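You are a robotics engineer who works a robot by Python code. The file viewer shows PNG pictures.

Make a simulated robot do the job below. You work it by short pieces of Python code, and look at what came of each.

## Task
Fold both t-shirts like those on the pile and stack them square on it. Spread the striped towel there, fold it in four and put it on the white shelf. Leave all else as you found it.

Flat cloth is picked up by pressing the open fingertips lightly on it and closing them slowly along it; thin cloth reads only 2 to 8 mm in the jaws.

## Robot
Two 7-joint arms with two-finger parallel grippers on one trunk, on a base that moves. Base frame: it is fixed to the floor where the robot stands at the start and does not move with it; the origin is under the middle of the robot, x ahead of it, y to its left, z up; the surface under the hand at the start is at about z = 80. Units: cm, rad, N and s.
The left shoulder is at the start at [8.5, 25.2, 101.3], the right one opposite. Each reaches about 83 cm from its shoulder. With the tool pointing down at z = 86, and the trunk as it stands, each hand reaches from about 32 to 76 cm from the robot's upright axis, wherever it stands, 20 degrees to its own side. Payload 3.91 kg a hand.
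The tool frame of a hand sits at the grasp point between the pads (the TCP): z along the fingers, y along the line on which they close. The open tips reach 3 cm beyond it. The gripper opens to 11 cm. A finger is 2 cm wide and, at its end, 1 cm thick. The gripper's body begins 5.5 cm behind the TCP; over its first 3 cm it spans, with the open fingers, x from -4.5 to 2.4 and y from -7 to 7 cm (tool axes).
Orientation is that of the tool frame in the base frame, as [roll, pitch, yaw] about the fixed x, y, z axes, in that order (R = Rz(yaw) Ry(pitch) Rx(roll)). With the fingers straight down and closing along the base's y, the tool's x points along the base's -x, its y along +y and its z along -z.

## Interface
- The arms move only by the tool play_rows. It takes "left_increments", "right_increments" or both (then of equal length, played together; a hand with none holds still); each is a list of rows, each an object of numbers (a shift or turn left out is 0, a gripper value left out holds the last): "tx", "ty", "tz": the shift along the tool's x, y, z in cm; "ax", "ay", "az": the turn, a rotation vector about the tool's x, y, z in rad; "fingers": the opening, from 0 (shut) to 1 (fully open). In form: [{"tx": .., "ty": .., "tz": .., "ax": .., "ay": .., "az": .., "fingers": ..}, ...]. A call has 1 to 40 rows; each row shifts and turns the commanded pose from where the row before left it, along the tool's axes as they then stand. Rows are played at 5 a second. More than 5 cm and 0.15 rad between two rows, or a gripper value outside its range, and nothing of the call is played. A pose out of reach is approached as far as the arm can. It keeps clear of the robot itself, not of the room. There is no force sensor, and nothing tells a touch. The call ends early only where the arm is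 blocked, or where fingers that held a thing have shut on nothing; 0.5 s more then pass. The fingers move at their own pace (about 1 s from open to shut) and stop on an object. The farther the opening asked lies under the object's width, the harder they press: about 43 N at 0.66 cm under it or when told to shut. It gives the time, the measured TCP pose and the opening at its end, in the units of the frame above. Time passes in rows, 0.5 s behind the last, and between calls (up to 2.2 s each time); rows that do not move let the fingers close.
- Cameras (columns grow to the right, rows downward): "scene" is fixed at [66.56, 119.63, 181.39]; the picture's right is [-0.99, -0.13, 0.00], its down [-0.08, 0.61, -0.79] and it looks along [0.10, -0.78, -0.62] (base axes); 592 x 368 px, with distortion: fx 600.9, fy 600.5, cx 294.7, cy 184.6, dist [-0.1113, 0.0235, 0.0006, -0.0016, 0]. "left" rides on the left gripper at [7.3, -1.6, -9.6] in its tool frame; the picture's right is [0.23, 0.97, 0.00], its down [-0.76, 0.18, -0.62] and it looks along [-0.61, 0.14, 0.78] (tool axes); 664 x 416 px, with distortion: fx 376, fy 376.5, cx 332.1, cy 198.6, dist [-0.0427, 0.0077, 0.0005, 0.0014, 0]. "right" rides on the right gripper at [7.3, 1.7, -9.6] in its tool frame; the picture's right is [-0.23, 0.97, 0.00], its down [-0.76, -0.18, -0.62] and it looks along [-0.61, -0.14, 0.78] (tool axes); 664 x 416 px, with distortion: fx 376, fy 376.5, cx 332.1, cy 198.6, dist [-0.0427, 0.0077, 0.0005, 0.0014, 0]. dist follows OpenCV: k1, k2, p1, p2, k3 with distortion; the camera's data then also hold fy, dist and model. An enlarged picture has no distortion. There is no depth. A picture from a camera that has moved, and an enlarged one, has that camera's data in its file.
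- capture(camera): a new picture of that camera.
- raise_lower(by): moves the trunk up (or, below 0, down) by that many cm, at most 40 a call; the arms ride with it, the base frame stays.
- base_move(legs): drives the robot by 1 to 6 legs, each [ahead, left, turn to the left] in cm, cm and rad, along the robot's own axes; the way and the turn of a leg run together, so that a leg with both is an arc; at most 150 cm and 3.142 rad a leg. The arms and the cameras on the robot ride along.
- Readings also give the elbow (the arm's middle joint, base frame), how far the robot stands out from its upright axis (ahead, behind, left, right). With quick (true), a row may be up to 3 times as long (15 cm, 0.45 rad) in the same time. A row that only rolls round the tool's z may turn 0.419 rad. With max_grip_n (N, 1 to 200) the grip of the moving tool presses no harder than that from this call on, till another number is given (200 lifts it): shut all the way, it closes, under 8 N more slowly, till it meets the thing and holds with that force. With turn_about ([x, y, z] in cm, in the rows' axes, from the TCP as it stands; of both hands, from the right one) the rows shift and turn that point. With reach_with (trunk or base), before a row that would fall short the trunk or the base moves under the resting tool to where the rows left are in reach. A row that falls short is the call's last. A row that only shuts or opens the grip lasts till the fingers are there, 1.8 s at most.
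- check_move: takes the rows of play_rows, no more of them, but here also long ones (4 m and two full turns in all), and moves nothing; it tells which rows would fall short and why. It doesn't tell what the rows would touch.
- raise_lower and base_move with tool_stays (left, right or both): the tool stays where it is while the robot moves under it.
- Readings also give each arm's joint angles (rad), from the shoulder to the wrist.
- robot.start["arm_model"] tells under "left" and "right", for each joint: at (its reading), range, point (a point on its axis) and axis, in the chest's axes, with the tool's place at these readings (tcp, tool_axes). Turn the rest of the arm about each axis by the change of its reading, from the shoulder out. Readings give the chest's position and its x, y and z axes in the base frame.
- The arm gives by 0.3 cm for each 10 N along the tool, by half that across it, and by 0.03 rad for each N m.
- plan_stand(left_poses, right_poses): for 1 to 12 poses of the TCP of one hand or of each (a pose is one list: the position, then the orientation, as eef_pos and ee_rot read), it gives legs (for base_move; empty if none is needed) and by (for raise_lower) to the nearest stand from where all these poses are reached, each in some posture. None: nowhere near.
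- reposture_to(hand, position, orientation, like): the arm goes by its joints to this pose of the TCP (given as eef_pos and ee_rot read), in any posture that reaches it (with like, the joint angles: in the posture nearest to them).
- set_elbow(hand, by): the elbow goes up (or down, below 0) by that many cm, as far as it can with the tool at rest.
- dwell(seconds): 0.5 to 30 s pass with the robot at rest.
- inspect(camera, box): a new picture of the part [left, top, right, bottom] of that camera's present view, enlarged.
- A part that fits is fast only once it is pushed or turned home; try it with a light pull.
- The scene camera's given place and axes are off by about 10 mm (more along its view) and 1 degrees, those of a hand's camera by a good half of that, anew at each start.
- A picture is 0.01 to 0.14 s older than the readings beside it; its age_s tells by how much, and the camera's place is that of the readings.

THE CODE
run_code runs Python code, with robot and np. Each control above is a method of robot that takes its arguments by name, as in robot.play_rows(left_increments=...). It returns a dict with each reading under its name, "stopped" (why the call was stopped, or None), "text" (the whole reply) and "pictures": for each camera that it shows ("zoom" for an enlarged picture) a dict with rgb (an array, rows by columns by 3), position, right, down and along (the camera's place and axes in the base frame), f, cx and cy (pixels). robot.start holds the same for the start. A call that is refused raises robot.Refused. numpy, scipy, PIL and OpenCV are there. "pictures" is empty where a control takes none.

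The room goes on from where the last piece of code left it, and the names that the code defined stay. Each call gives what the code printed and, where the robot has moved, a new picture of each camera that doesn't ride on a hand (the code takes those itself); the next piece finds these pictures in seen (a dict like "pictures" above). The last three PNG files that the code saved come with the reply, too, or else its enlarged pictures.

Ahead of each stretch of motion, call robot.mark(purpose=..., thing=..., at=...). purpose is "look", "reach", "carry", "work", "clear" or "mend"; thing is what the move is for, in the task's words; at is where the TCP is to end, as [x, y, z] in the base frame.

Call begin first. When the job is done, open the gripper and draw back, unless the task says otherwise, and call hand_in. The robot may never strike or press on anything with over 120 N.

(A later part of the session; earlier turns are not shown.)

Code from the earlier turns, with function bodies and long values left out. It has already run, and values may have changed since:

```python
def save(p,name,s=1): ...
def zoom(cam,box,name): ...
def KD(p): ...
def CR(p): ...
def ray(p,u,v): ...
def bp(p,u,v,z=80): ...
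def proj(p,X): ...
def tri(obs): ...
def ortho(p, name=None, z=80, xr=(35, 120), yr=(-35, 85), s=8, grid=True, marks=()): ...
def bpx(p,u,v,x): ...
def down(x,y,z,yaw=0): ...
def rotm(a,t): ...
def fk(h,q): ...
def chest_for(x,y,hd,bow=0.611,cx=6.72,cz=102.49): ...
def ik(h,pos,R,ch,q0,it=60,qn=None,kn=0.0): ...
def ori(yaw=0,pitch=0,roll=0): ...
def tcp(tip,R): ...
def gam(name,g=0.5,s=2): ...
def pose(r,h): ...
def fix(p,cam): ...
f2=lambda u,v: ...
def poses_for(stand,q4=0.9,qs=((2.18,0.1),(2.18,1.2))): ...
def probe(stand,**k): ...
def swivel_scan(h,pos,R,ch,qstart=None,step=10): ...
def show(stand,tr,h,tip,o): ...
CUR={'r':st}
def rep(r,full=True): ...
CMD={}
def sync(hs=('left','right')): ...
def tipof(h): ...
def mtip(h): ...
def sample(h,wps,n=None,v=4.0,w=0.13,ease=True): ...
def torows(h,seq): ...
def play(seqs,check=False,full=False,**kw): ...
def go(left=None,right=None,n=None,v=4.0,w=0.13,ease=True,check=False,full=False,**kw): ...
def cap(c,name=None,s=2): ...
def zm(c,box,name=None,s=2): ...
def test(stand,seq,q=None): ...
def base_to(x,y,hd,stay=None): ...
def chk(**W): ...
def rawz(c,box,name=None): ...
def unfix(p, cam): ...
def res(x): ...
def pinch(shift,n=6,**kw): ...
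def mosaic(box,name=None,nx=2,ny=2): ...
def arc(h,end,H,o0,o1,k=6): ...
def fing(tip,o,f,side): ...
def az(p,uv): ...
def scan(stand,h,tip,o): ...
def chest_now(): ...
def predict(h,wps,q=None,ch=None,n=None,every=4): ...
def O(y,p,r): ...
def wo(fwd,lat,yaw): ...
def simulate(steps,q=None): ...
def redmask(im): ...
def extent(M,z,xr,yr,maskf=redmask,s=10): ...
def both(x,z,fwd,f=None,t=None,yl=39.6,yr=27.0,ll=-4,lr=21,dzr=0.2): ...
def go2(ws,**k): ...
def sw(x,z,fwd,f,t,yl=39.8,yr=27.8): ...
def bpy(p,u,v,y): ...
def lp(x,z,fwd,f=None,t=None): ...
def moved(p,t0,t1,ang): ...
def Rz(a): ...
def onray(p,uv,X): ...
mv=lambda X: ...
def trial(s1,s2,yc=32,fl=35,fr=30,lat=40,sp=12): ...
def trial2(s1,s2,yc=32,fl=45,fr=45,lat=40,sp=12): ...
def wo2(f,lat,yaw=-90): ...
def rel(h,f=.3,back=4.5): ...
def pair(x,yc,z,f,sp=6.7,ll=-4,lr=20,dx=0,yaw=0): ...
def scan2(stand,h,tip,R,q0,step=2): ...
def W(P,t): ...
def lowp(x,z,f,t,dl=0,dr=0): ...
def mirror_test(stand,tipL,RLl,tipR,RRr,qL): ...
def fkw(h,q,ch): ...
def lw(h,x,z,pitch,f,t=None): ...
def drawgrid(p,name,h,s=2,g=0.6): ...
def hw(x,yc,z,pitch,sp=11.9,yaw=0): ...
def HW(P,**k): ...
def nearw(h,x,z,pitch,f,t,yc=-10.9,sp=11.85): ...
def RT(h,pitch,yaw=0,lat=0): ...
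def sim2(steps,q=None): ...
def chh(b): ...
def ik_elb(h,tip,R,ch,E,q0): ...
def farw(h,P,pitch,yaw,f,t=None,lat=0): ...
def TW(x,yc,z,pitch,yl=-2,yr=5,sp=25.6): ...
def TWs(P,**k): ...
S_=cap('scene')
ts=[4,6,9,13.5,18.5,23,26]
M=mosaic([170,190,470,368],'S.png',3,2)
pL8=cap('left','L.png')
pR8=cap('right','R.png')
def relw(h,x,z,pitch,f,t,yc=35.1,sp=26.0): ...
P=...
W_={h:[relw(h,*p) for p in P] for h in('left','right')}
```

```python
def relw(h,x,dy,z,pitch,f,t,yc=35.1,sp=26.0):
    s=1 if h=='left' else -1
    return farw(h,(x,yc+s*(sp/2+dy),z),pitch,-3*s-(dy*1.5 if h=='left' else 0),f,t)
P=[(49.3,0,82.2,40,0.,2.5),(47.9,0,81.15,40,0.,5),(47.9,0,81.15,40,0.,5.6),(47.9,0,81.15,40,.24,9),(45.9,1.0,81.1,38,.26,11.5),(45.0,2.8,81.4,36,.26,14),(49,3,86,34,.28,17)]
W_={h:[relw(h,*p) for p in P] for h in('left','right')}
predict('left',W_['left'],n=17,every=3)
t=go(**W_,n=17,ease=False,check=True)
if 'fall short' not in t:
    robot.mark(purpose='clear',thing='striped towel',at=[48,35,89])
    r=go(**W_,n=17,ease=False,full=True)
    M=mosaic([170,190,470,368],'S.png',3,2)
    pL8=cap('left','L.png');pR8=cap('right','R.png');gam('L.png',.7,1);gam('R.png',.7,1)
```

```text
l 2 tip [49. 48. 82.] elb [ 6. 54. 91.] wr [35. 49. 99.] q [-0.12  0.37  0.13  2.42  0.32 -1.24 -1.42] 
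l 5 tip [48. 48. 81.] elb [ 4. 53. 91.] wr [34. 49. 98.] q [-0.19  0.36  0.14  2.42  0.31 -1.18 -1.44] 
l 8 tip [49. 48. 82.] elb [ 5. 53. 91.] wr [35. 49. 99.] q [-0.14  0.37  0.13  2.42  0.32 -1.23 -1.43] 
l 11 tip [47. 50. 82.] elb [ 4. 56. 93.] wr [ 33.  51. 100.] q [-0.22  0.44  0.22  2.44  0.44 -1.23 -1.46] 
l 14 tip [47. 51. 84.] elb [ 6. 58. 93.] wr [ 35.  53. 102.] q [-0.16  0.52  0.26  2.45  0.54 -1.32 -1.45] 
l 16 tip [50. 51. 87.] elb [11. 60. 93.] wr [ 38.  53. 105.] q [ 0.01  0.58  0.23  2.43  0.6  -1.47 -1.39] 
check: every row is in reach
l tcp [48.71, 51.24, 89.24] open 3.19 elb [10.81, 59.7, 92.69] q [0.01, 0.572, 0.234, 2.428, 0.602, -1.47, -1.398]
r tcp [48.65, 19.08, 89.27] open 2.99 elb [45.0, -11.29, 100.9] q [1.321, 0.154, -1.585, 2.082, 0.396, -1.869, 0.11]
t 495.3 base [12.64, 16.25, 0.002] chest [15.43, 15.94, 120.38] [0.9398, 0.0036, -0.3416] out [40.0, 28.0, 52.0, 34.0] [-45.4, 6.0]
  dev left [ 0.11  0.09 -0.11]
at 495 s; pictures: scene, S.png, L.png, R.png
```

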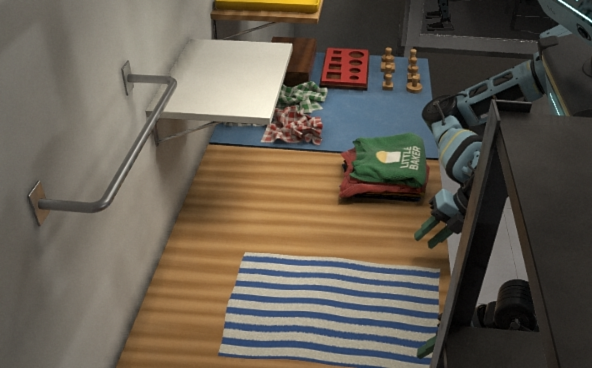

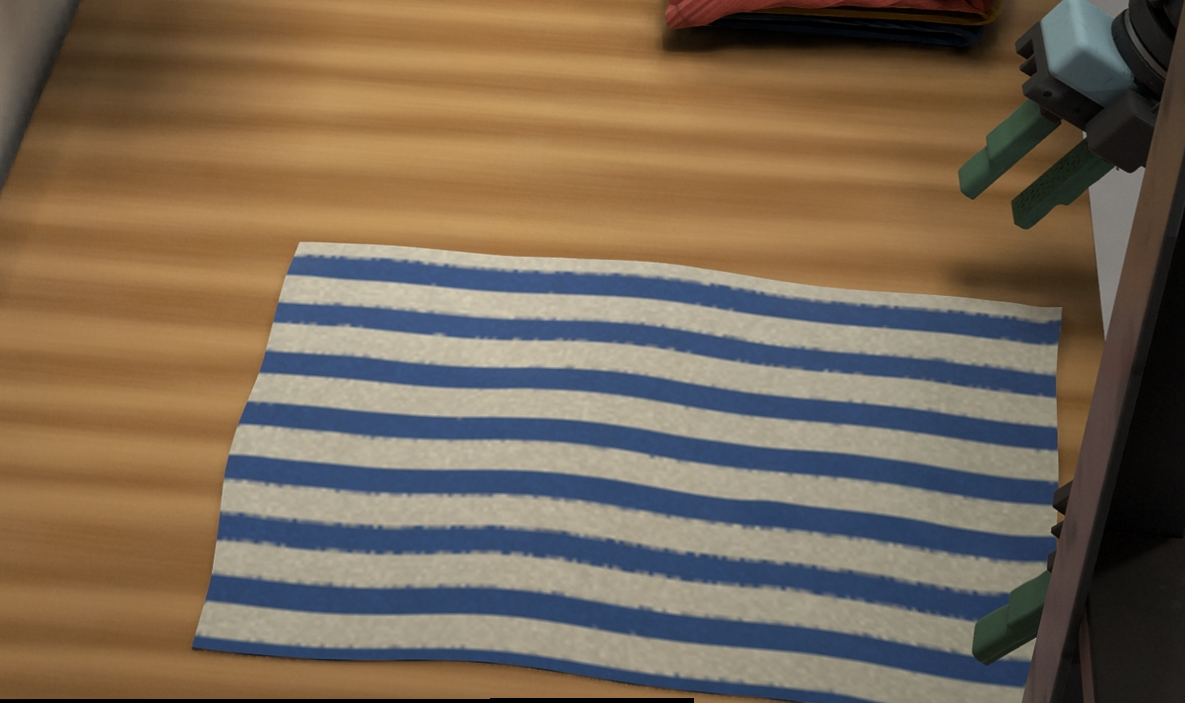

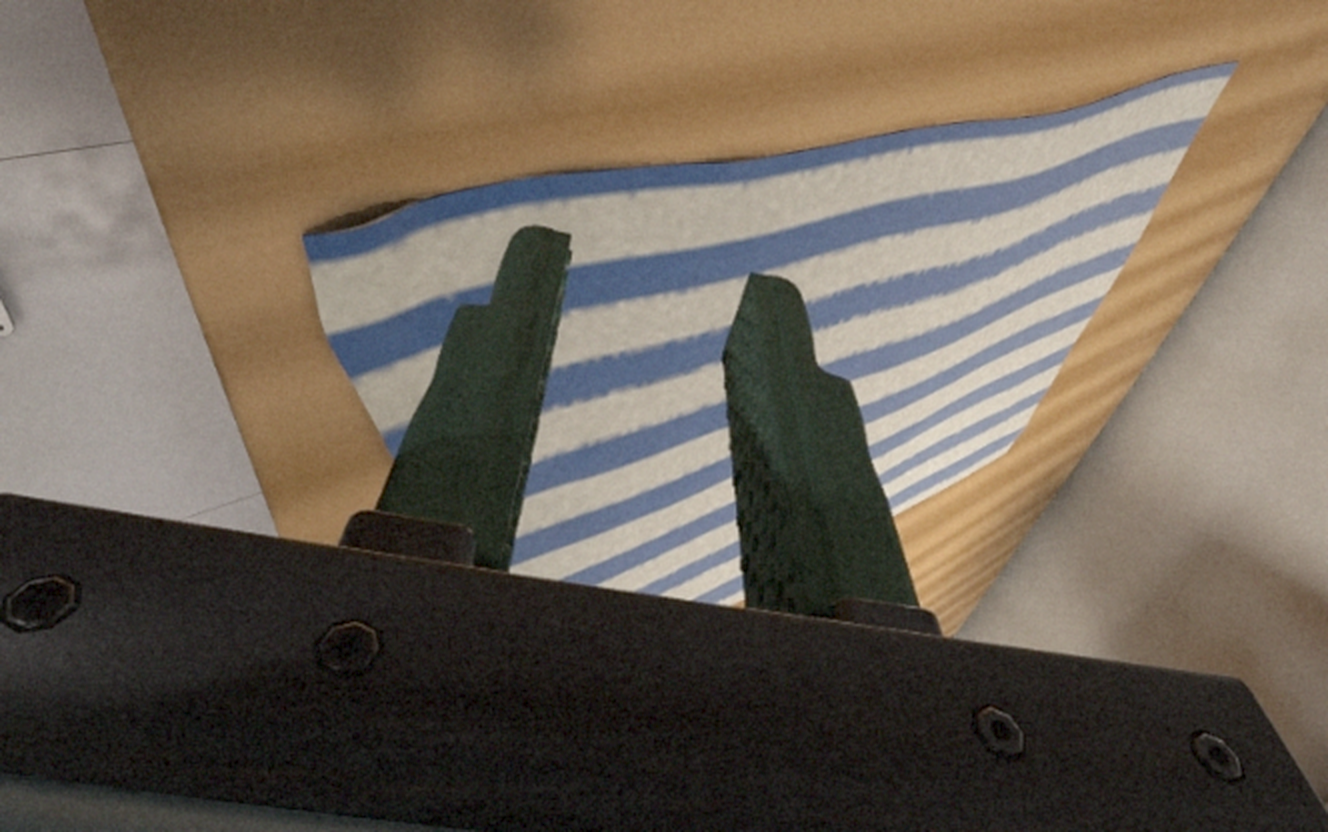

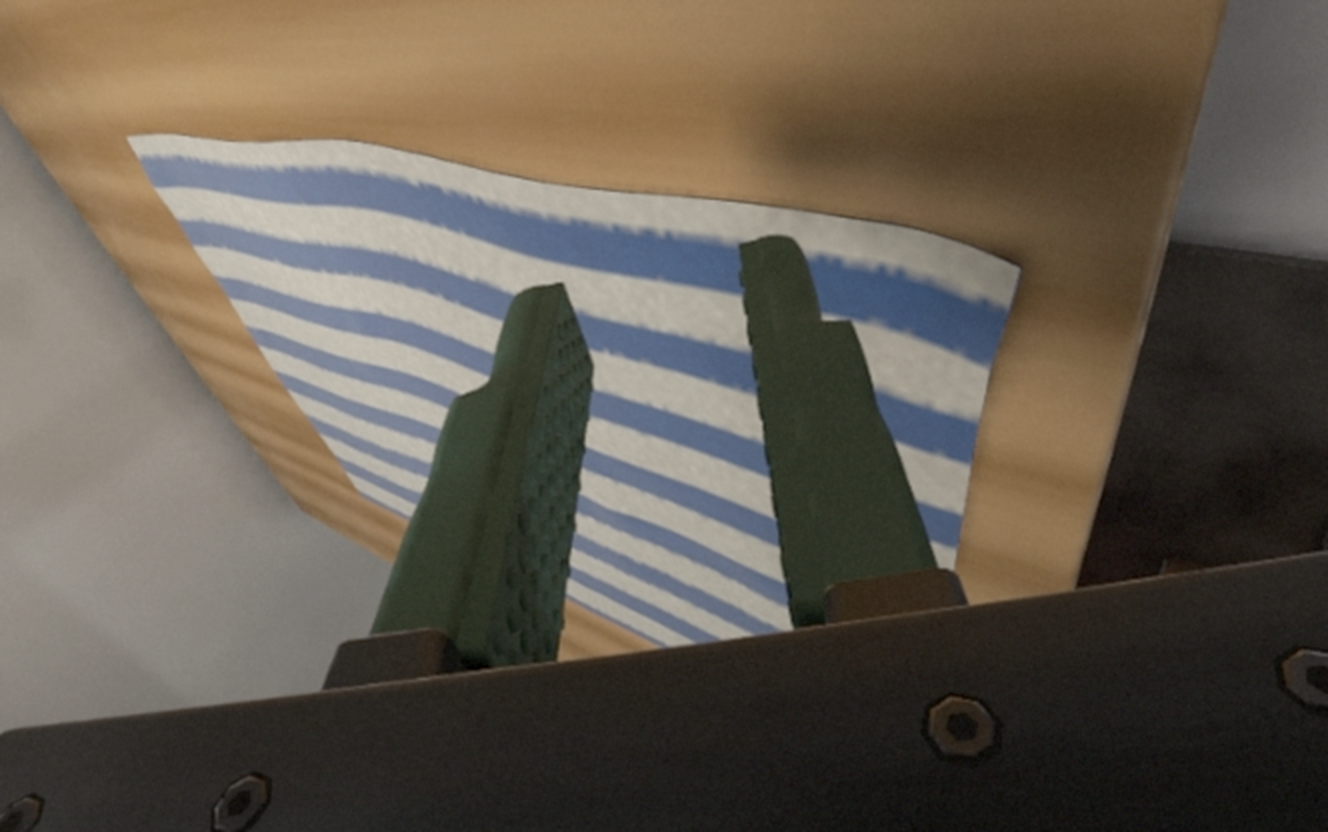

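```python
b=zm('scene',[440,230,592,368],'B.png',2);gam('B.png',.5,1)
E=np.array(CUR['r']['left_elbow']);print(proj(b,E[None])*2)
for n_,u,v in (('FR',299,242),('FL',192,649),('NR',1062,307)):print(n_,bp(M,u,v,80.3).round(2))
print('NL',bp(pL8,*f2(303,235),80.4).round(2),'FL',bp(pL8,*f2(1238,61),80.3).round(2),'NR',bp(pR8,*f2(1021,267),80.3).round(2),'FR',bp(pR8,*f2(127,136),80.3).round(2))
print('edge',bp(pL8,*f2(140,160),80.05),bp(pR8,*f2(1170,245),80.05))
print(CUR['r']['text'])
```

```text
[[1607.27  948.25]]
FR [90.88 20.9  80.3 ]
FL [90.75 50.29 80.3 ]
NR [45.21 20.42 80.3 ]
NL [45.38 49.69 80.4 ] FL [90.5  49.96 80.3 ] NR [45.36 21.34 80.3 ] FR [90.53 20.66 80.3 ]
edge [42.82 51.77 80.05] [42.72 20.51 80.05]
clock: 495.3
left_eef_pos: [48.71, 51.24, 89.24]
left_ee_rot: [2.548, 0.005, 1.442]
left_opening: 3.19
left_joint angles: [0.01, 0.572, 0.234, 2.428, 0.602, -1.47, -1.398]
left_elbow: [10.81, 59.7, 92.69]
right_eef_pos: [48.65, 19.08, 89.27]
right_ee_rot: [-2.548, 0.002, -1.518]
right_opening: 2.99
right_joint angles: [1.321, 0.154, -1.585, 2.082, 0.396, -1.869, 0.11]
right_elbow: [45.0, -11.29, 100.9]
left joints allow a turn about the tool's z of: [2.443, -2.094]
right joints allow a turn about the tool's z of: [2.967, -3.665]
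trunk travel left (down, up): [-45.4, 6.0]
robot x, y, heading: [12.64, 16.25, 0.002]
stands out: [40.0, 28.0, 52.0, 34.0]
chest position: [15.43, 15.94, 120.38]
chest axes: [[0.9398, 0.0036, -0.3416], [-0.0038, 1.0, 0.0001], [0.3416, 0.0012, 0.9398]]
at 495 s; pictures: B.png
```

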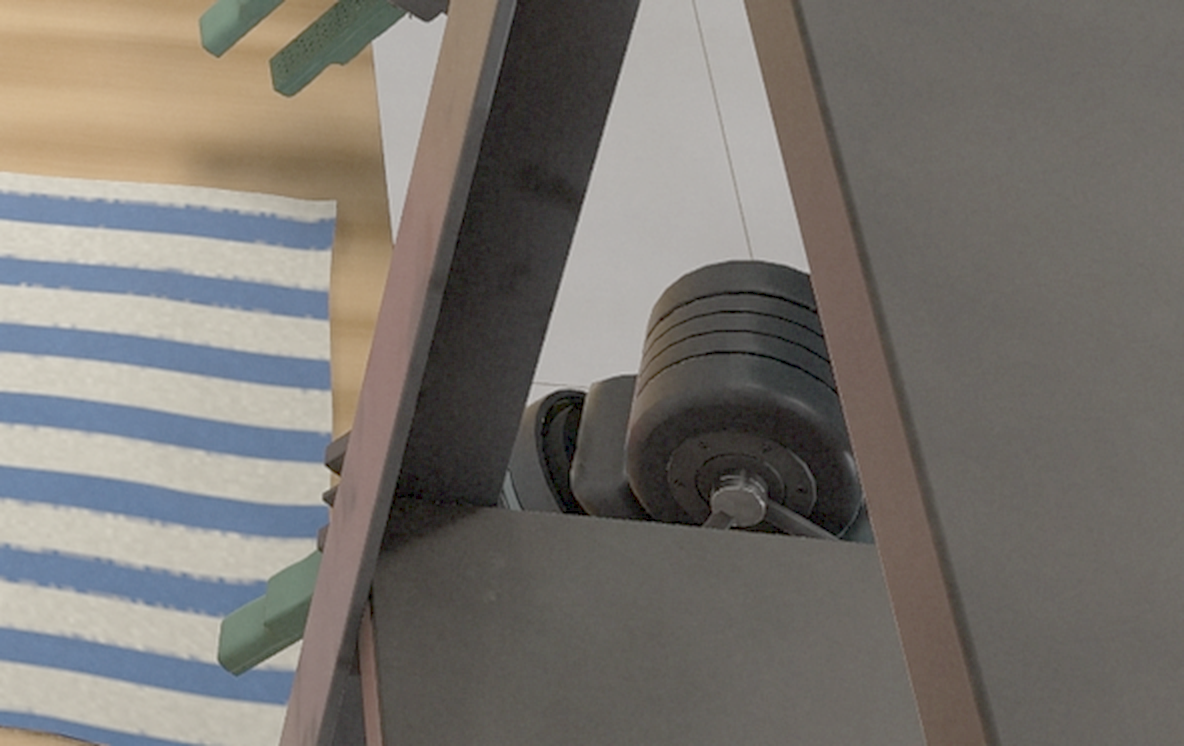

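```python
ch=chest_now();qn=np.array(CUR['r']['left_joint angles'])
q0=ik_elb('left',tipof('left'),CMD['left'][1],ch,np.array([12,48,87]),qn);print(q0,fkw('left',q0,ch)[2][3])
for tr in (18,22.5):
    print('trunk',tr)
    q={'left':q0,'right':np.array(CUR['r']['right_joint angles'])}
    q=sim2([((12.64,16.25,0,tr),{}),(None,TW(46.7,35.3,80.2,3,0,0)),(None,TW(51,35.3,89,12,0,0)),(None,TW(68,35.3,93,25,0,0)),((28,13,14,tr),{}),(None,TW(82,35.3,88.5,25,0,0)),(None,TW(88,35.3,81.2,20,0,0))],q)
```

```text
[ 0.14  0.19  0.38  2.43  0.47 -1.7  -1.77] [13.19 48.34 87.32]
trunk 18
[12.64 16.25  0.   18.  ] l [50.27 50.93 86.86] elb [13. 49. 87.] max [13. 49.] wr [ 38.  53. 105.] q [ 0.14  0.18  0.37  2.43  0.46 -1.7  -1.76] 
[12.64 16.25  0.   18.  ] r [50.27 19.17 86.86] elb [ 45. -11. 101.] max [ 45. -11.] wr [ 38.  19. 105.] q [ 1.33  0.16 -1.58  2.08  0.4  -1.86  0.1 ] 
[12.64 16.25  0.   18.  ] l [46.7 48.1 80.2] elb [19. 60. 92.] max [19. 60.] wr [ 46.  48. 102.] q [ 0.31  0.6  -0.13  2.21  0.63 -1.94 -1.1 ] 
[12.64 16.25  0.   18.  ] r [46.7 22.5 80.2] elb [42. -8. 98.] max [44. -8.] wr [ 46.  22. 102.] q [ 1.2   0.06 -1.4   1.74  0.81 -1.77 -0.04] 
[12.64 16.25  0.   18.  ] l [51.  48.1 89. ] elb [24. 63. 95.] max [24. 63.] wr [ 46.  48. 111.] q [ 0.51  0.71 -0.15  2.31  0.77 -1.98 -0.97] 
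[12.64 16.25  0.   18.  ] r [51.  22.5 89. ] elb [ 45.  -7. 102.] max [45. -7.] wr [ 46.  22. 111.] q [ 1.35  0.04 -1.33  1.82  0.82 -1.89 -0.01] 
[12.64 16.25  0.   18.  ] l [68.  48.1 93. ] elb [34. 59. 98.] max [34. 63.] wr [ 59.  48. 113.] q [ 0.91  0.59 -0.31  1.88  0.62 -1.77 -1.14] 
[12.64 16.25  0.   18.  ] r [68.  22.5 93. ] elb [ 48.  -6. 108.] max [48. -6.] wr [ 59.  22. 113.] q [ 1.54  0.   -1.29  1.41  0.72 -1.64 -0.31] 
[28. 13. 14. 18.] l [68.  48.1 93. ] elb [36. 59. 95.] max [36. 60.] wr [ 59.  48. 113.] q [ 0.78  0.6  -0.35  2.2   0.68 -1.85 -1.13] 
[28. 13. 14. 18.] r [68.  22.5 93. ] elb [ 69.  -6. 107.] max [69. -6.] wr [ 59.  22. 113.] q [ 1.53  0.19 -1.44  2.02  0.82 -1.95  0.32] 
[28. 13. 14. 18.] l [82.  48.1 88.5] elb [45. 55. 97.] max [45. 59.] wr [ 73.  48. 108.] q [ 1.04  0.39 -0.51  1.6   0.56 -1.6  -1.3 ] 
[28. 13. 14. 18.] r [82.  22.5 88.5] elb [ 70.  -8. 108.] max [70. -7.] wr [ 73.  22. 108.] q [ 1.55  0.25 -1.44  1.6   0.78 -1.6  -0.02] 
[28. 13. 14. 18.] l [88.  48.1 81.2] elb [ 50.  51. 100.] max [50. 54.] wr [ 80.  48. 102.] q [ 1.18  0.23 -0.58  1.08  0.53 -1.38 -1.44] 
[28. 13. 14. 18.] r [88.  22.5 81.2] elb [ 69.  -6. 106.] max [70. -6.] wr [ 80.  22. 102.] q [ 1.5   0.17 -1.45  1.19  0.82 -1.36 -0.25] 
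trunk 22.5
[12.64 16.25  0.   22.5 ] l [50.27 50.93 86.86] elb [11. 47. 92.] max [13. 48.] wr [ 38.  53. 105.] q [ 0.04  0.14  0.34  2.31  0.41 -1.54 -1.83] 
[12.64 16.25  0.   22.5 ] r [50.27 19.17 86.86] elb [ 43. -12. 105.] max [ 44. -11.] wr [ 38.  19. 105.] q [ 1.24  0.18 -1.66  1.98  0.34 -1.73  0.12] 
[12.64 16.25  0.   22.5 ] l [46.7 48.1 80.2] elb [17. 46. 91.] max [17. 47.] wr [ 46.  48. 102.] q [ 0.22  0.13  0.13  2.08  0.16 -1.97 -1.62] 
[12.64 16.25  0.   22.5 ] r [46.7 22.5 80.2] elb [ 41.  -8. 103.] max [43. -8.] wr [ 46.  22. 102.] q [ 1.13  0.06 -1.49  1.62  0.8  -1.62 -0.07] 
[12.64 16.25  0.   22.5 ] l [51.  48.1 89. ] elb [21. 56. 95.] max [21. 56.] wr [ 46.  48. 111.] q [ 0.35  0.47 -0.04  2.21  0.5  -1.98 -1.23] 
[12.64 16.25  0.   22.5 ] r [51.  22.5 89. ] elb [ 44.  -8. 106.] max [44. -8.] wr [ 46.  22. 111.] q [ 1.28  0.06 -1.42  1.74  0.8  -1.75 -0.03] 
[12.64 16.25  0.   22.5 ] l [68.  48.1 93. ] elb [32. 54. 98.] max [32. 56.] wr [ 59.  48. 113.] q [ 0.74  0.41 -0.16  1.79  0.41 -1.73 -1.33] 
[12.64 16.25  0.   22.5 ] r [68.  22.5 93. ] elb [ 47.  -6. 112.] max [47. -6.] wr [ 59.  22. 113.] q [ 1.46  0.   -1.38  1.32  0.72 -1.51 -0.31] 
[28.  13.  14.  22.5] l [68.  48.1 93. ] elb [34. 53. 96.] max [34. 54.] wr [ 59.  48. 113.] q [ 0.58  0.4  -0.23  2.11  0.47 -1.82 -1.36] 
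[28.  13.  14.  22.5] r [68.  22.5 93. ] elb [ 66.  -7. 107.] max [66. -7.] wr [ 59.  22. 113.] q [ 1.31  0.19 -1.41  1.95  0.64 -1.91  0.2 ] 
[28.  13.  14.  22.5] l [82.  48.1 88.5] elb [43. 50. 99.] max [43. 53.] wr [ 73.  48. 108.] q [ 0.88  0.25 -0.36  1.49  0.38 -1.54 -1.47] 
[28.  13.  14.  22.5] r [82.  22.5 88.5] elb [ 67.  -8. 109.] max [67. -7.] wr [ 73.  22. 108.] q [ 1.36  0.22 -1.39  1.5   0.65 -1.55 -0.1 ] 
[28.  13.  14.  22.5] l [88.  48.1 81.2] elb [ 50.  47. 103.] max [50. 50.] wr [ 80.  48. 102.] q [ 1.09  0.11 -0.41  0.88  0.36 -1.27 -1.58] 
[28.  13.  14.  22.5] r [88.  22.5 81.2] elb [ 66.  -4. 108.] max [67. -4.] wr [ 80.  22. 102.] q [ 1.33  0.1  -1.37  1.02  0.72 -1.28 -0.34]
at 495 s; pictures: none, as the robot has not moved
```

```python
robot.mark(purpose='reach',thing='striped towel',at=[46.5,35,84])
r=robot.set_elbow(hand='left',by=-5.2);rep(r);sync(('left',))
r=robot.raise_lower(by=5);rep(r);sync()
print(tipof('left'),tipof('right'))
OP=3.0/11
WL=[((47.5,48.6,85),RT('left',17,0),OP),((46.55,48.15,82.2),RT('left',5,0),OP)]
WR=[((47.5,22,85),RT('right',15,0),OP),((46.5,22.55,82.2),RT('right',3,0),OP)]
predict('left',WL,n=8,every=2)
```

```text
l tcp [48.65, 51.18, 89.29] open 3.19 elb [12.6, 50.0, 87.77] q [0.117, 0.239, 0.356, 2.433, 0.499, -1.663, -1.716]
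r tcp [48.62, 19.09, 89.32] open 2.99 elb [45.0, -11.29, 100.9] q [1.323, 0.154, -1.585, 2.084, 0.396, -1.871, 0.11]
t 496.5 base [12.64, 16.25, 0.002] chest [15.41, 15.96, 120.36] [0.9397, 0.0035, -0.3419] out [40.0, 28.0, 46.0, 34.0] [-45.4, 6.0]
l tcp [48.64, 51.13, 94.11] open 3.19 elb [11.4, 67.0, 104.1] q [-0.086, 0.887, 0.014, 2.334, 0.637, -1.285, -1.115]
r tcp [48.65, 19.07, 94.13] open 2.99 elb [38.61, -11.5, 102.5] q [0.977, 0.157, -1.396, 1.998, 0.257, -1.845, -0.138]
t 497.7 base [12.64, 16.25, 0.002] chest [12.02, 15.9, 125.46] [0.9858, 0.0037, -0.1677] out [40.0, 28.0, 59.0, 34.0] [-50.4, 1.0]
[50.3  50.92 91.62] [50.32 19.16 91.64]
l 1 tip [49. 50. 89.] elb [ 13.  66. 103.] wr [ 39.  51. 108.] q [-0.02  0.85 -0.09  2.31  0.6  -1.39 -1.06] 
l 3 tip [48. 49. 86.] elb [ 14.  65. 101.] wr [ 40.  49. 107.] q [ 0.06  0.8  -0.2   2.24  0.59 -1.52 -1.01] 
l 5 tip [47. 48. 84.] elb [ 16.  63. 100.] wr [ 43.  48. 105.] q [ 0.14  0.76 -0.27  2.15  0.63 -1.63 -1.  ] 
l 7 tip [47. 48. 82.] elb [ 18.  63. 100.] wr [ 45.  48. 104.] q [ 0.21  0.73 -0.31  2.07  0.68 -1.71 -1.02]
at 498 s; pictures: scene
```

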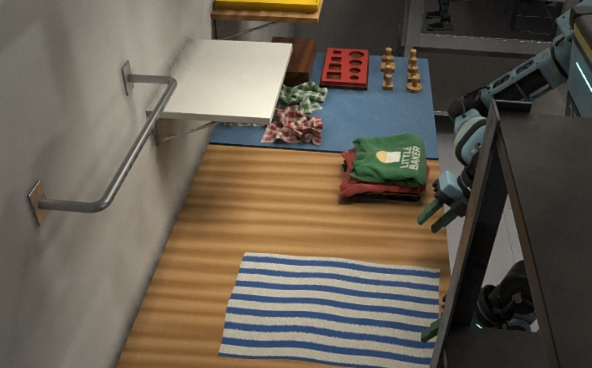

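```python
b2=zm('scene',[440,230,592,368],'B.png',2);gam('B.png',.5,1)
for u,v in ((500,505),(875,545)):print(bpy(b2,*f2(u,v),64))
print(np.abs(b2['rgb'][290:370,220:420].astype(int)-b['rgb'][290:370,220:420]).mean())
import cv2
def shift(a,c,box):
    x0,y0,x1,y1=box;g=lambda p:np.float32(p['rgb'][y0:y1,x0:x1].mean(2))
    return cv2.phaseCorrelate(g(a),g(c))
print(shift(b,b2,(380,0,520,150)),shift(b,b2,(170,240,260,330)))
print(CUR['r']['text'])
p,R,pts=fkw('left',np.array(CUR['r']['left_joint angles']),chest_now());print(pts.round(1))
```

```text
[ 48.77  64.   113.65]
[ 38.99  64.   113.57]
1.6703958333333333
((0.19120789065223676, -0.28559160881701473), 0.19063422591597945) ((0.08369525311773884, 0.04286406702699708), 0.8160693430017542)
clock: 497.7
left_eef_pos: [48.64, 51.13, 94.11]
left_ee_rot: [2.548, 0.002, 1.447]
left_opening: 3.19
left_joint angles: [-0.086, 0.887, 0.014, 2.334, 0.637, -1.285, -1.115]
left_elbow: [11.4, 67.0, 104.1]
right_eef_pos: [48.65, 19.07, 94.13]
right_ee_rot: [-2.55, 0.002, -1.52]
right_opening: 2.99
right_joint angles: [0.977, 0.157, -1.396, 1.998, 0.257, -1.845, -0.138]
right_elbow: [38.61, -11.5, 102.5]
trunk travel left (down, up): [-50.4, 1.0]
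robot x, y, heading: [12.64, 16.25, 0.002]
stands out: [40.0, 28.0, 59.0, 34.0]
chest position: [12.02, 15.9, 125.46]
chest axes: [[0.9858, 0.0037, -0.1677], [-0.0038, 1.0, 0.0001], [0.1677, 0.0006, 0.9858]]
[[ 13.9  34.1 125.1]
 [ 13.9  41.1 125.1]
 [ 12.3  48.8 119. ]
 [ 11.4  66.9 104.1]
 [ 21.1  63.4 104.7]
 [ 38.1  52.4 109.9]
 [ 41.1  52.1 105.3]]
at 498 s; pictures: B.png
```

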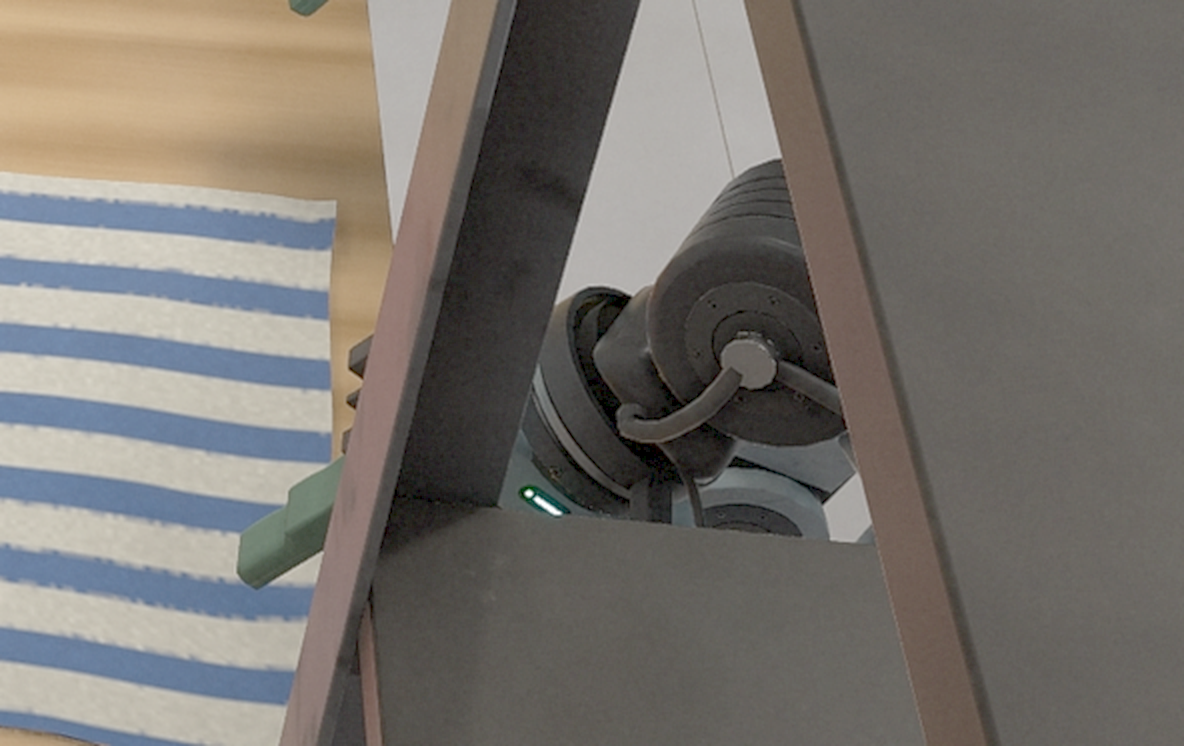

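```python
robot.mark(purpose='mend',thing='left elbow clear of the rack',at=[48.6,51.1,94.1])
r=robot.set_elbow(hand='left',by=-12);rep(r);sync(('left',))
predict('left',WL+[((46.55,48.15,80.2),RT('left',3,0),OP)],n=10,every=2)
```

```text
l tcp [48.75, 51.13, 94.3] open 3.19 elb [12.8, 49.31, 92.8] q [0.045, 0.22, 0.314, 2.332, 0.445, -1.67, -1.738]
r tcp [48.6, 19.08, 94.34] open 2.99 elb [38.61, -11.39, 102.6] q [0.981, 0.155, -1.398, 2.002, 0.257, -1.848, -0.136]
t 499.4 base [12.64, 16.25, 0.002] chest [11.99, 15.87, 125.49] [0.9861, 0.0038, -0.1661] out [40.0, 28.0, 46.0, 34.0] [-50.4, 1.0]
l 1 tip [49. 50. 89.] elb [13. 49. 93.] wr [ 39.  51. 109.] q [ 0.04  0.2   0.26  2.31  0.37 -1.71 -1.69] 
l 3 tip [48. 49. 87.] elb [13. 48. 92.] wr [ 40.  49. 107.] q [ 0.04  0.18  0.19  2.26  0.28 -1.77 -1.63] 
l 5 tip [47. 48. 84.] elb [14. 47. 92.] wr [ 42.  48. 106.] q [ 0.08  0.17  0.14  2.19  0.22 -1.86 -1.59] 
l 7 tip [47. 48. 83.] elb [16. 47. 92.] wr [ 44.  48. 105.] q [ 0.13  0.18  0.11  2.1   0.21 -1.95 -1.58] 
l 9 tip [47. 48. 80.] elb [16. 47. 92.] wr [ 45.  48. 102.] q [ 0.15  0.18  0.09  2.    0.2  -1.94 -1.58]
at 499 s; pictures: scene
```

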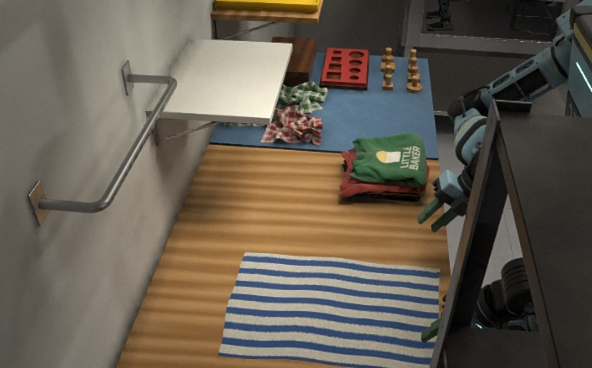

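```python
robot.mark(purpose='reach',thing='striped towel',at=[46.4,35,83.2])
WL=[((47.6,48.8,85),RT('left',22,0),OP),((46.55,48.15,81.6),RT('left',7,0),OP)]
WR=[((47.6,21.8,85),RT('right',18,0),OP),((46.5,22.6,81.6),RT('right',4,0),OP)]
r=go(left=WL,right=WR,n=8,full=True)
pL9=cap('left','L.png');pR9=cap('right','R.png');gam('L.png',.7,1);gam('R.png',.7,1)
```

```text
l tcp [46.12, 48.18, 84.58] open 3.19 elb [15.1, 46.71, 92.21] q [0.117, 0.157, 0.117, 2.08, 0.18, -1.92, -1.606]
r tcp [46.24, 22.65, 84.74] open 2.99 elb [35.9, -6.71, 99.99] q [0.857, 0.01, -1.26, 1.585, 0.6, -1.751, -0.253]
t 501.4 base [12.64, 16.25, 0.002] chest [12.02, 15.91, 125.46] [0.9858, 0.0037, -0.1676] out [39.0, 28.0, 43.0, 31.0] [-50.4, 1.0]
  dev right [-0.05  0.05  0.15]
at 501 s; pictures: scene, L.png, R.png
```

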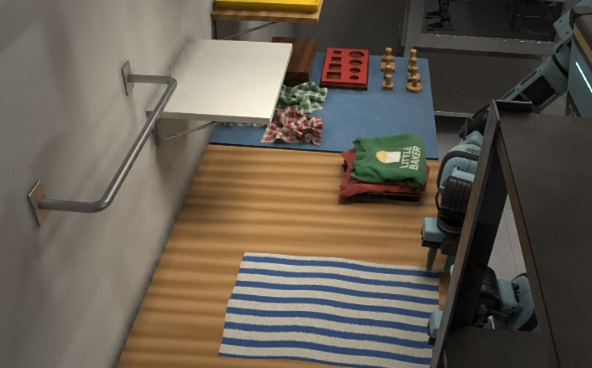

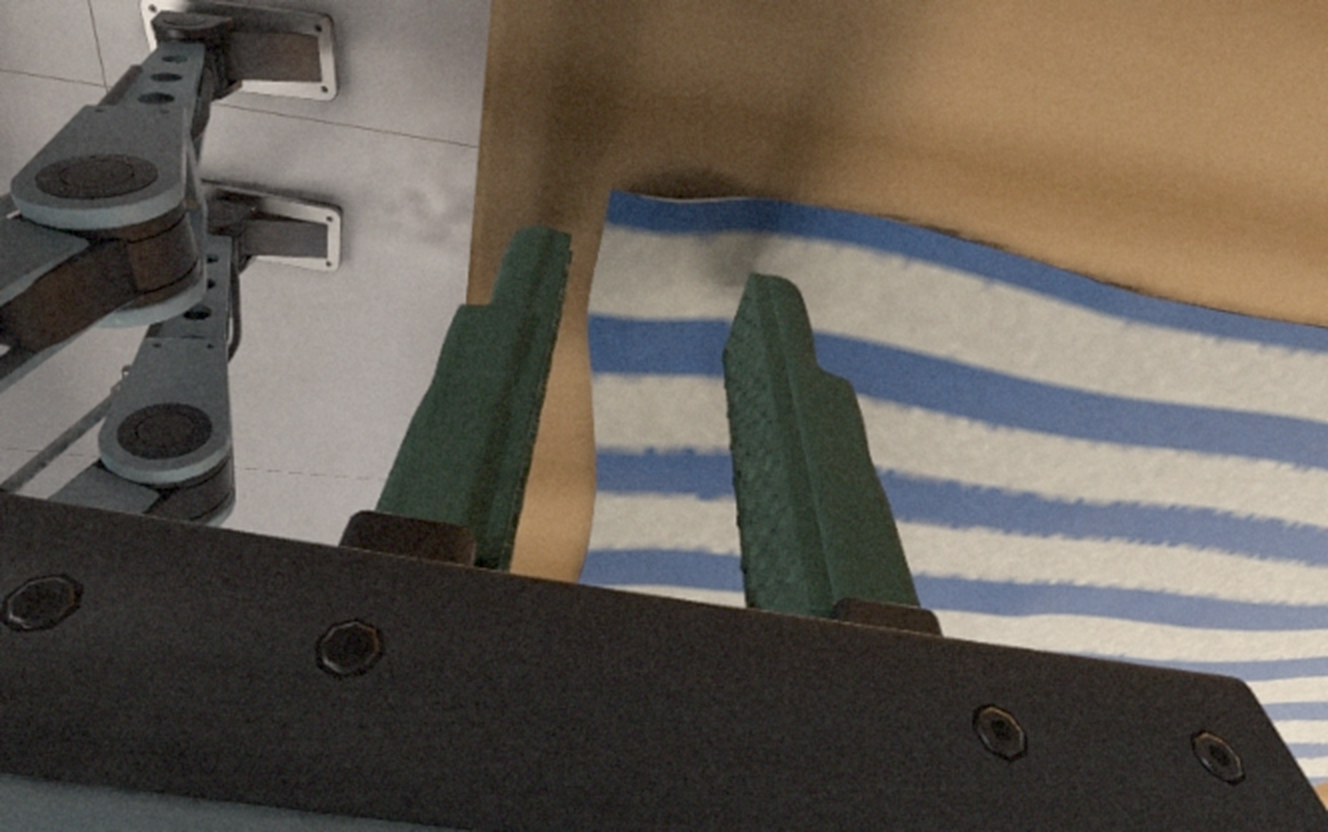

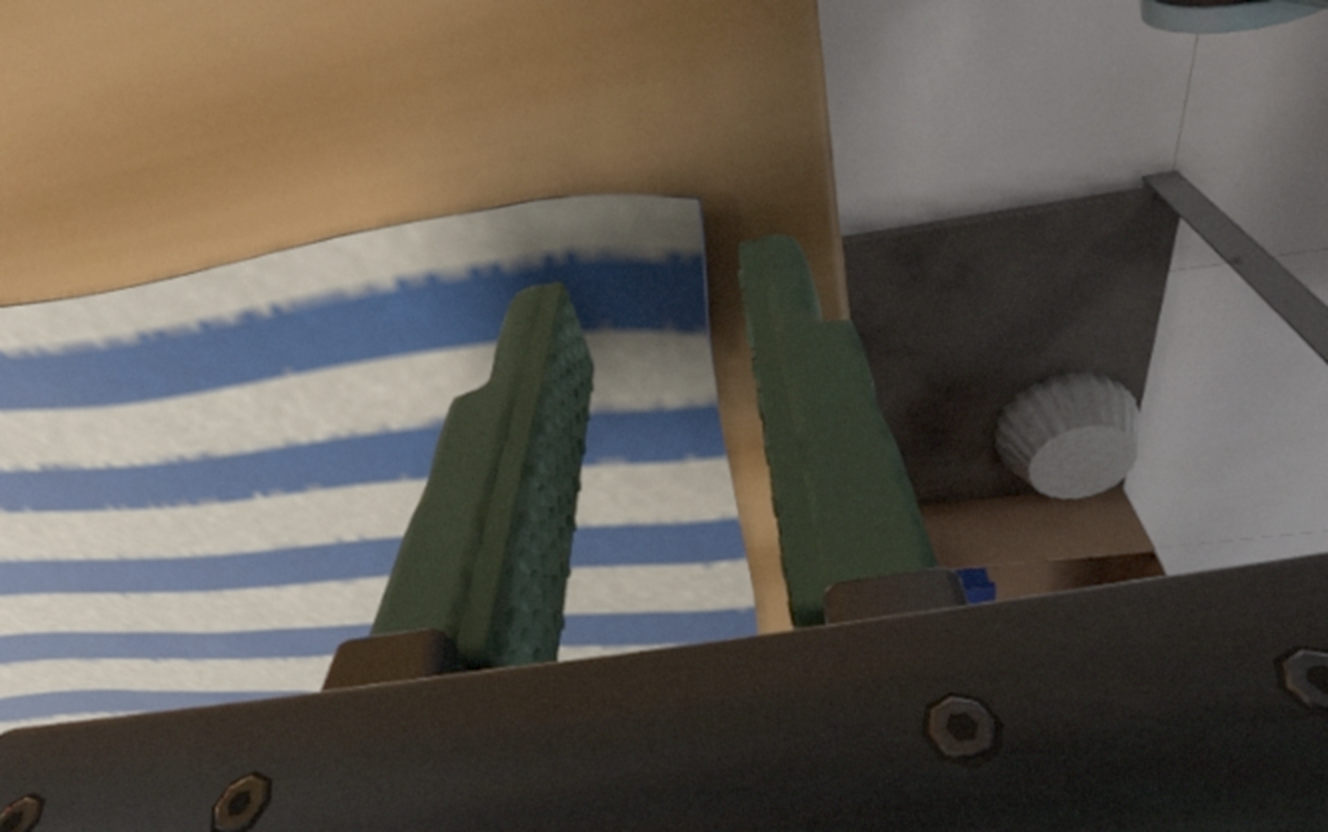

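```python
print('L',[bp(pL9,*f2(u,v),80.25).round(2) for u,v in((611,190),(603,230),(589,315),(595,450),(900,222))])
print('R',[bp(pR9,*f2(u,v),80.25).round(2) for u,v in((700,199),(703,255),(709,333),(718,405),(560,197))])
print(tri([(pL9,*f2(611,190)),(pL8,*f2(303,235))]),tri([(pR9,*f2(700,199)),(pR8,*f2(1021,267))]))
for h,p,pix in (('left',pL9,((570,236),(752,274),(724,355))),('right',pR9,((740,245),(563,283),(594,368)))):
    t=mtip(h);R=pose(CUR['r'],h)[1];w=CUR['r'][h+'_opening']/2
    print(h,t,[ (proj(p,(t+a*w*R[:,1]+b_*R[:,0])[None])*2)[0].round(0) for a in(-1,1) for b_ in(1,-1)],pix)
```

```text
L [array([45.55, 49.53, 80.25]), array([45.55, 48.67, 80.25]), array([45.62, 46.61, 80.25]), array([46.45, 42.62, 80.25]), array([51.61, 49.92, 80.25])]
R [array([45.34, 21.39, 80.25]), array([45.51, 22.55, 80.25]), array([45.75, 24.38, 80.25]), array([45.93, 26.36, 80.25]), array([47.92, 20.83, 80.25])]
(array([45.51, 49.43, 79.99]), [0.07388648244231466, 0.07388648244233592]) (array([45.36, 21.4 , 80.23]), [0.0165799992236582, 0.016579999223673505])
left [46.48 48.19 81.6 ] [array([576., 229.]), array([559., 318.]), array([744., 265.]), array([715., 350.])] ((570, 236), (752, 274), (724, 355))
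right [46.45 22.66 81.75] [array([557., 277.]), array([589., 366.]), array([721., 243.]), array([741., 336.])] ((740, 245), (563, 283), (594, 368))
at 501 s; pictures: none, as the robot has not moved
```

```python
r=go(left=[((46.85,48.0,80.08),RT('left',3,0),None)],right=[((46.9,22.75,80.05),RT('right',2,0),None)],n=3,full=True)
r=pinch({'left':[1.1,0,0],'right':[1.1,0,0]},n=7)
pL9=cap('left','L.png');pR9=cap('right','R.png');gam('L.png',.7,1);gam('R.png',.7,1)
```

```text
l tcp [46.61, 48.06, 83.06] open 3.19 elb [16.38, 46.69, 92.33] q [0.155, 0.159, 0.096, 1.991, 0.173, -1.941, -1.595]
r tcp [46.76, 22.84, 83.23] open 2.99 elb [35.81, -6.1, 99.9] q [0.853, -0.005, -1.257, 1.508, 0.616, -1.716, -0.286]
t 502.5 base [12.64, 16.25, 0.002] chest [12.02, 15.92, 125.46] [0.9858, 0.0037, -0.1676] out [39.0, 28.0, 43.0, 31.0] [-50.4, 1.0]
  dev right [-0.04  0.09  0.18]
l tcp [47.74, 48.07, 83.08] open 0.22 elb [17.51, 46.8, 92.41] 
r tcp [47.86, 22.8, 83.27] open 0.18 elb [36.22, -6.0, 100.3] 
  dev right [-0.04  0.05  0.22]
at 505 s; pictures: scene, L.png, R.png
```

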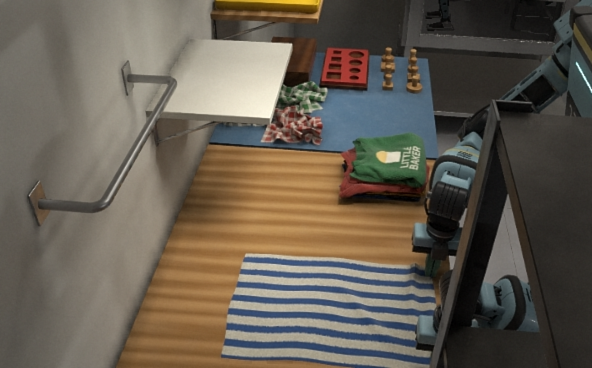

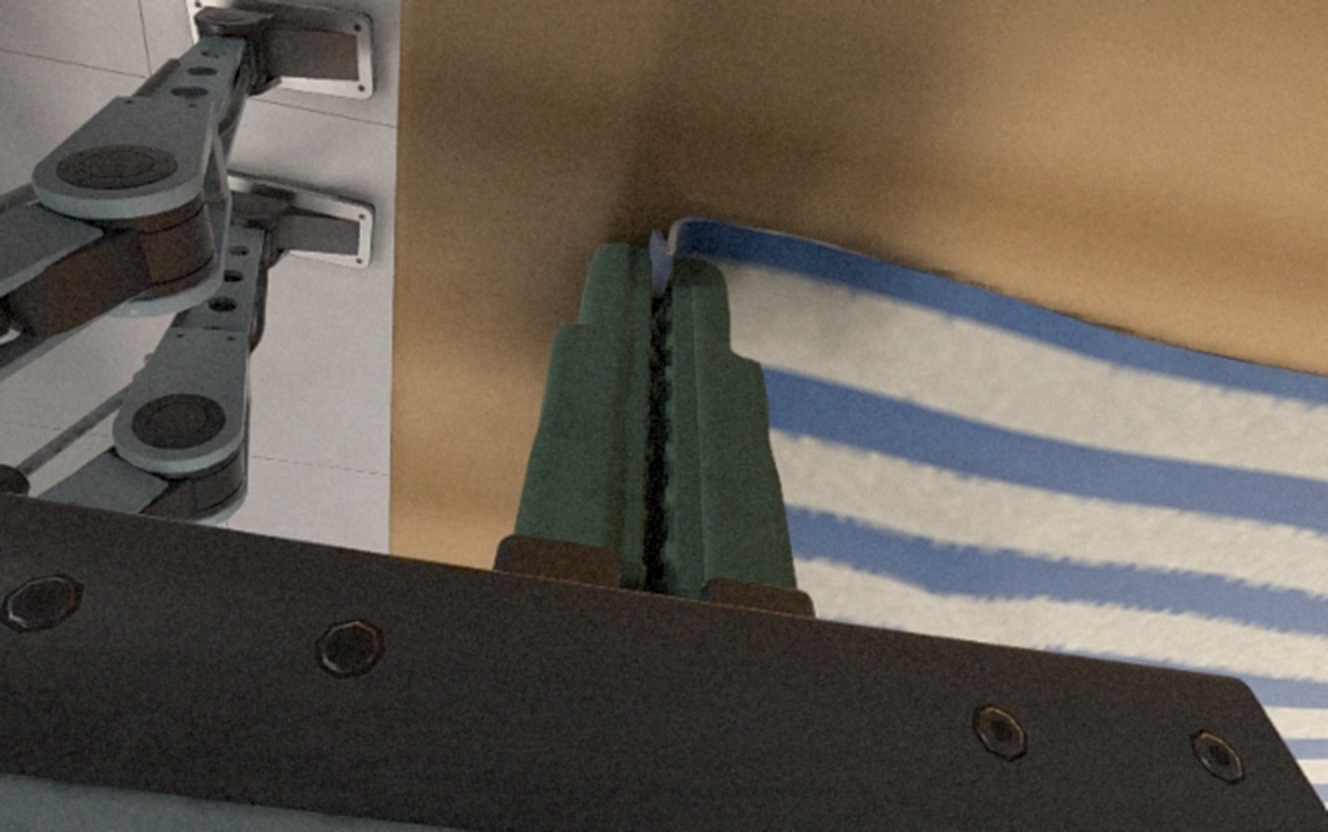

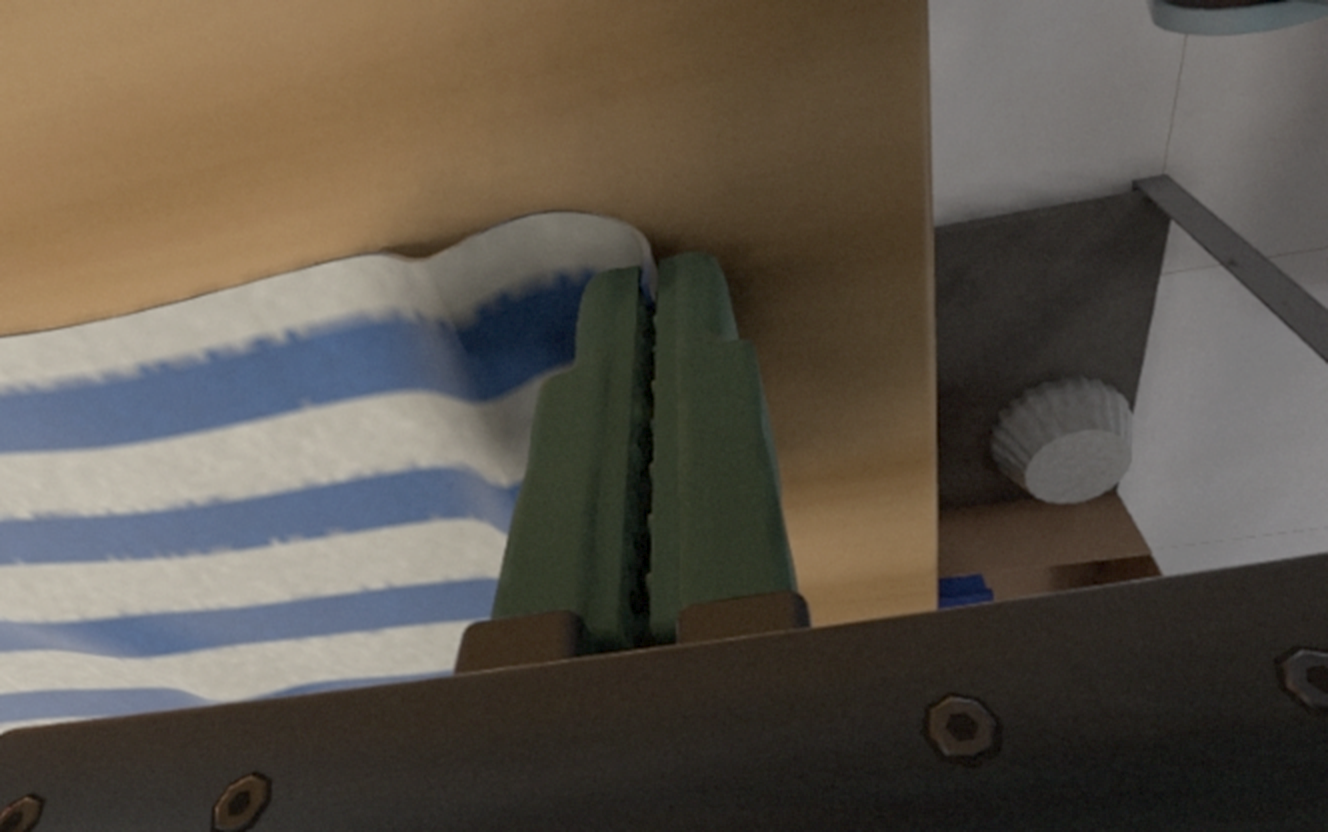

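```python
robot.mark(purpose='work',thing='striped towel',at=[87,35.4,84])
W_=TWs([(49.2,35.4,84.5,16),(53,35.4,89,26),(58.5,35.4,91.5,30)],yl=0,yr=0,sp=25.5)
predict('left',W_['left'],n=9,every=2)
r=go(**W_,n=9,full=True)
if r['left_opening']>.08 and r['right_opening']>.08 and r['left_elbow'][1]<55:
    r=robot.base_move(legs=[[19.5,0,0]]);rep(r);sync()
    print(tipof('left'),tipof('right'))
M=mosaic([170,190,470,368],'S.png',3,2)
pL9=cap('left','L.png');pR9=cap('right','R.png');gam('L.png',.7,1);gam('R.png',.7,1)
```

```text
l 1 tip [48. 48. 82.] elb [16. 47. 92.] wr [ 45.  48. 104.] q [ 0.15  0.16  0.11  2.06  0.19 -1.89 -1.6 ] 
l 3 tip [50. 48. 85.] elb [15. 47. 92.] wr [ 43.  48. 106.] q [ 0.13  0.15  0.14  2.17  0.2  -1.83 -1.6 ] 
l 5 tip [53. 48. 89.] elb [18. 47. 92.] wr [ 44.  48. 109.] q [ 0.19  0.15  0.15  2.2   0.2  -1.78 -1.6 ] 
l 7 tip [57. 48. 91.] elb [21. 47. 93.] wr [ 46.  48. 110.] q [ 0.29  0.16  0.13  2.13  0.2  -1.76 -1.6 ] 
l 8 tip [58. 48. 92.] elb [22. 47. 93.] wr [ 48.  48. 111.] q [ 0.33  0.16  0.12  2.09  0.19 -1.74 -1.6 ] 
l tcp [57.0, 48.16, 94.04] open 0.22 elb [22.12, 46.8, 93.21] q [0.328, 0.159, 0.115, 2.091, 0.19, -1.744, -1.599]
r tcp [56.96, 22.73, 94.27] open 0.18 elb [40.72, -6.78, 105.1] q [1.066, 0.017, -1.286, 1.625, 0.365, -1.712, -0.257]
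t 507.2 base [12.64, 16.25, 0.002] chest [12.02, 15.92, 125.48] [0.986, 0.0037, -0.1669] out [47.0, 28.0, 43.0, 31.0] [-50.4, 1.0]
  dev right [-0.04  0.08  0.17]
l tcp [75.87, 48.28, 94.07] open 0.22 elb [40.99, 46.89, 93.19] q [0.328, 0.159, 0.115, 2.091, 0.188, -1.744, -1.597]
r tcp [75.92, 22.89, 94.28] open 0.18 elb [59.7, -6.68, 105.09] q [1.066, 0.016, -1.286, 1.621, 0.365, -1.712, -0.257]
t 509.6 base [31.84, 16.16, 0.007] chest [30.92, 16.03, 125.46] [0.9861, 0.0051, -0.1662] out [47.0, 28.0, 43.0, 31.0] [-50.4, 1.0]
[77.36 48.29 91.46] [77.43 22.88 91.69]
at 510 s; pictures: scene, S.png, L.png, R.png
```

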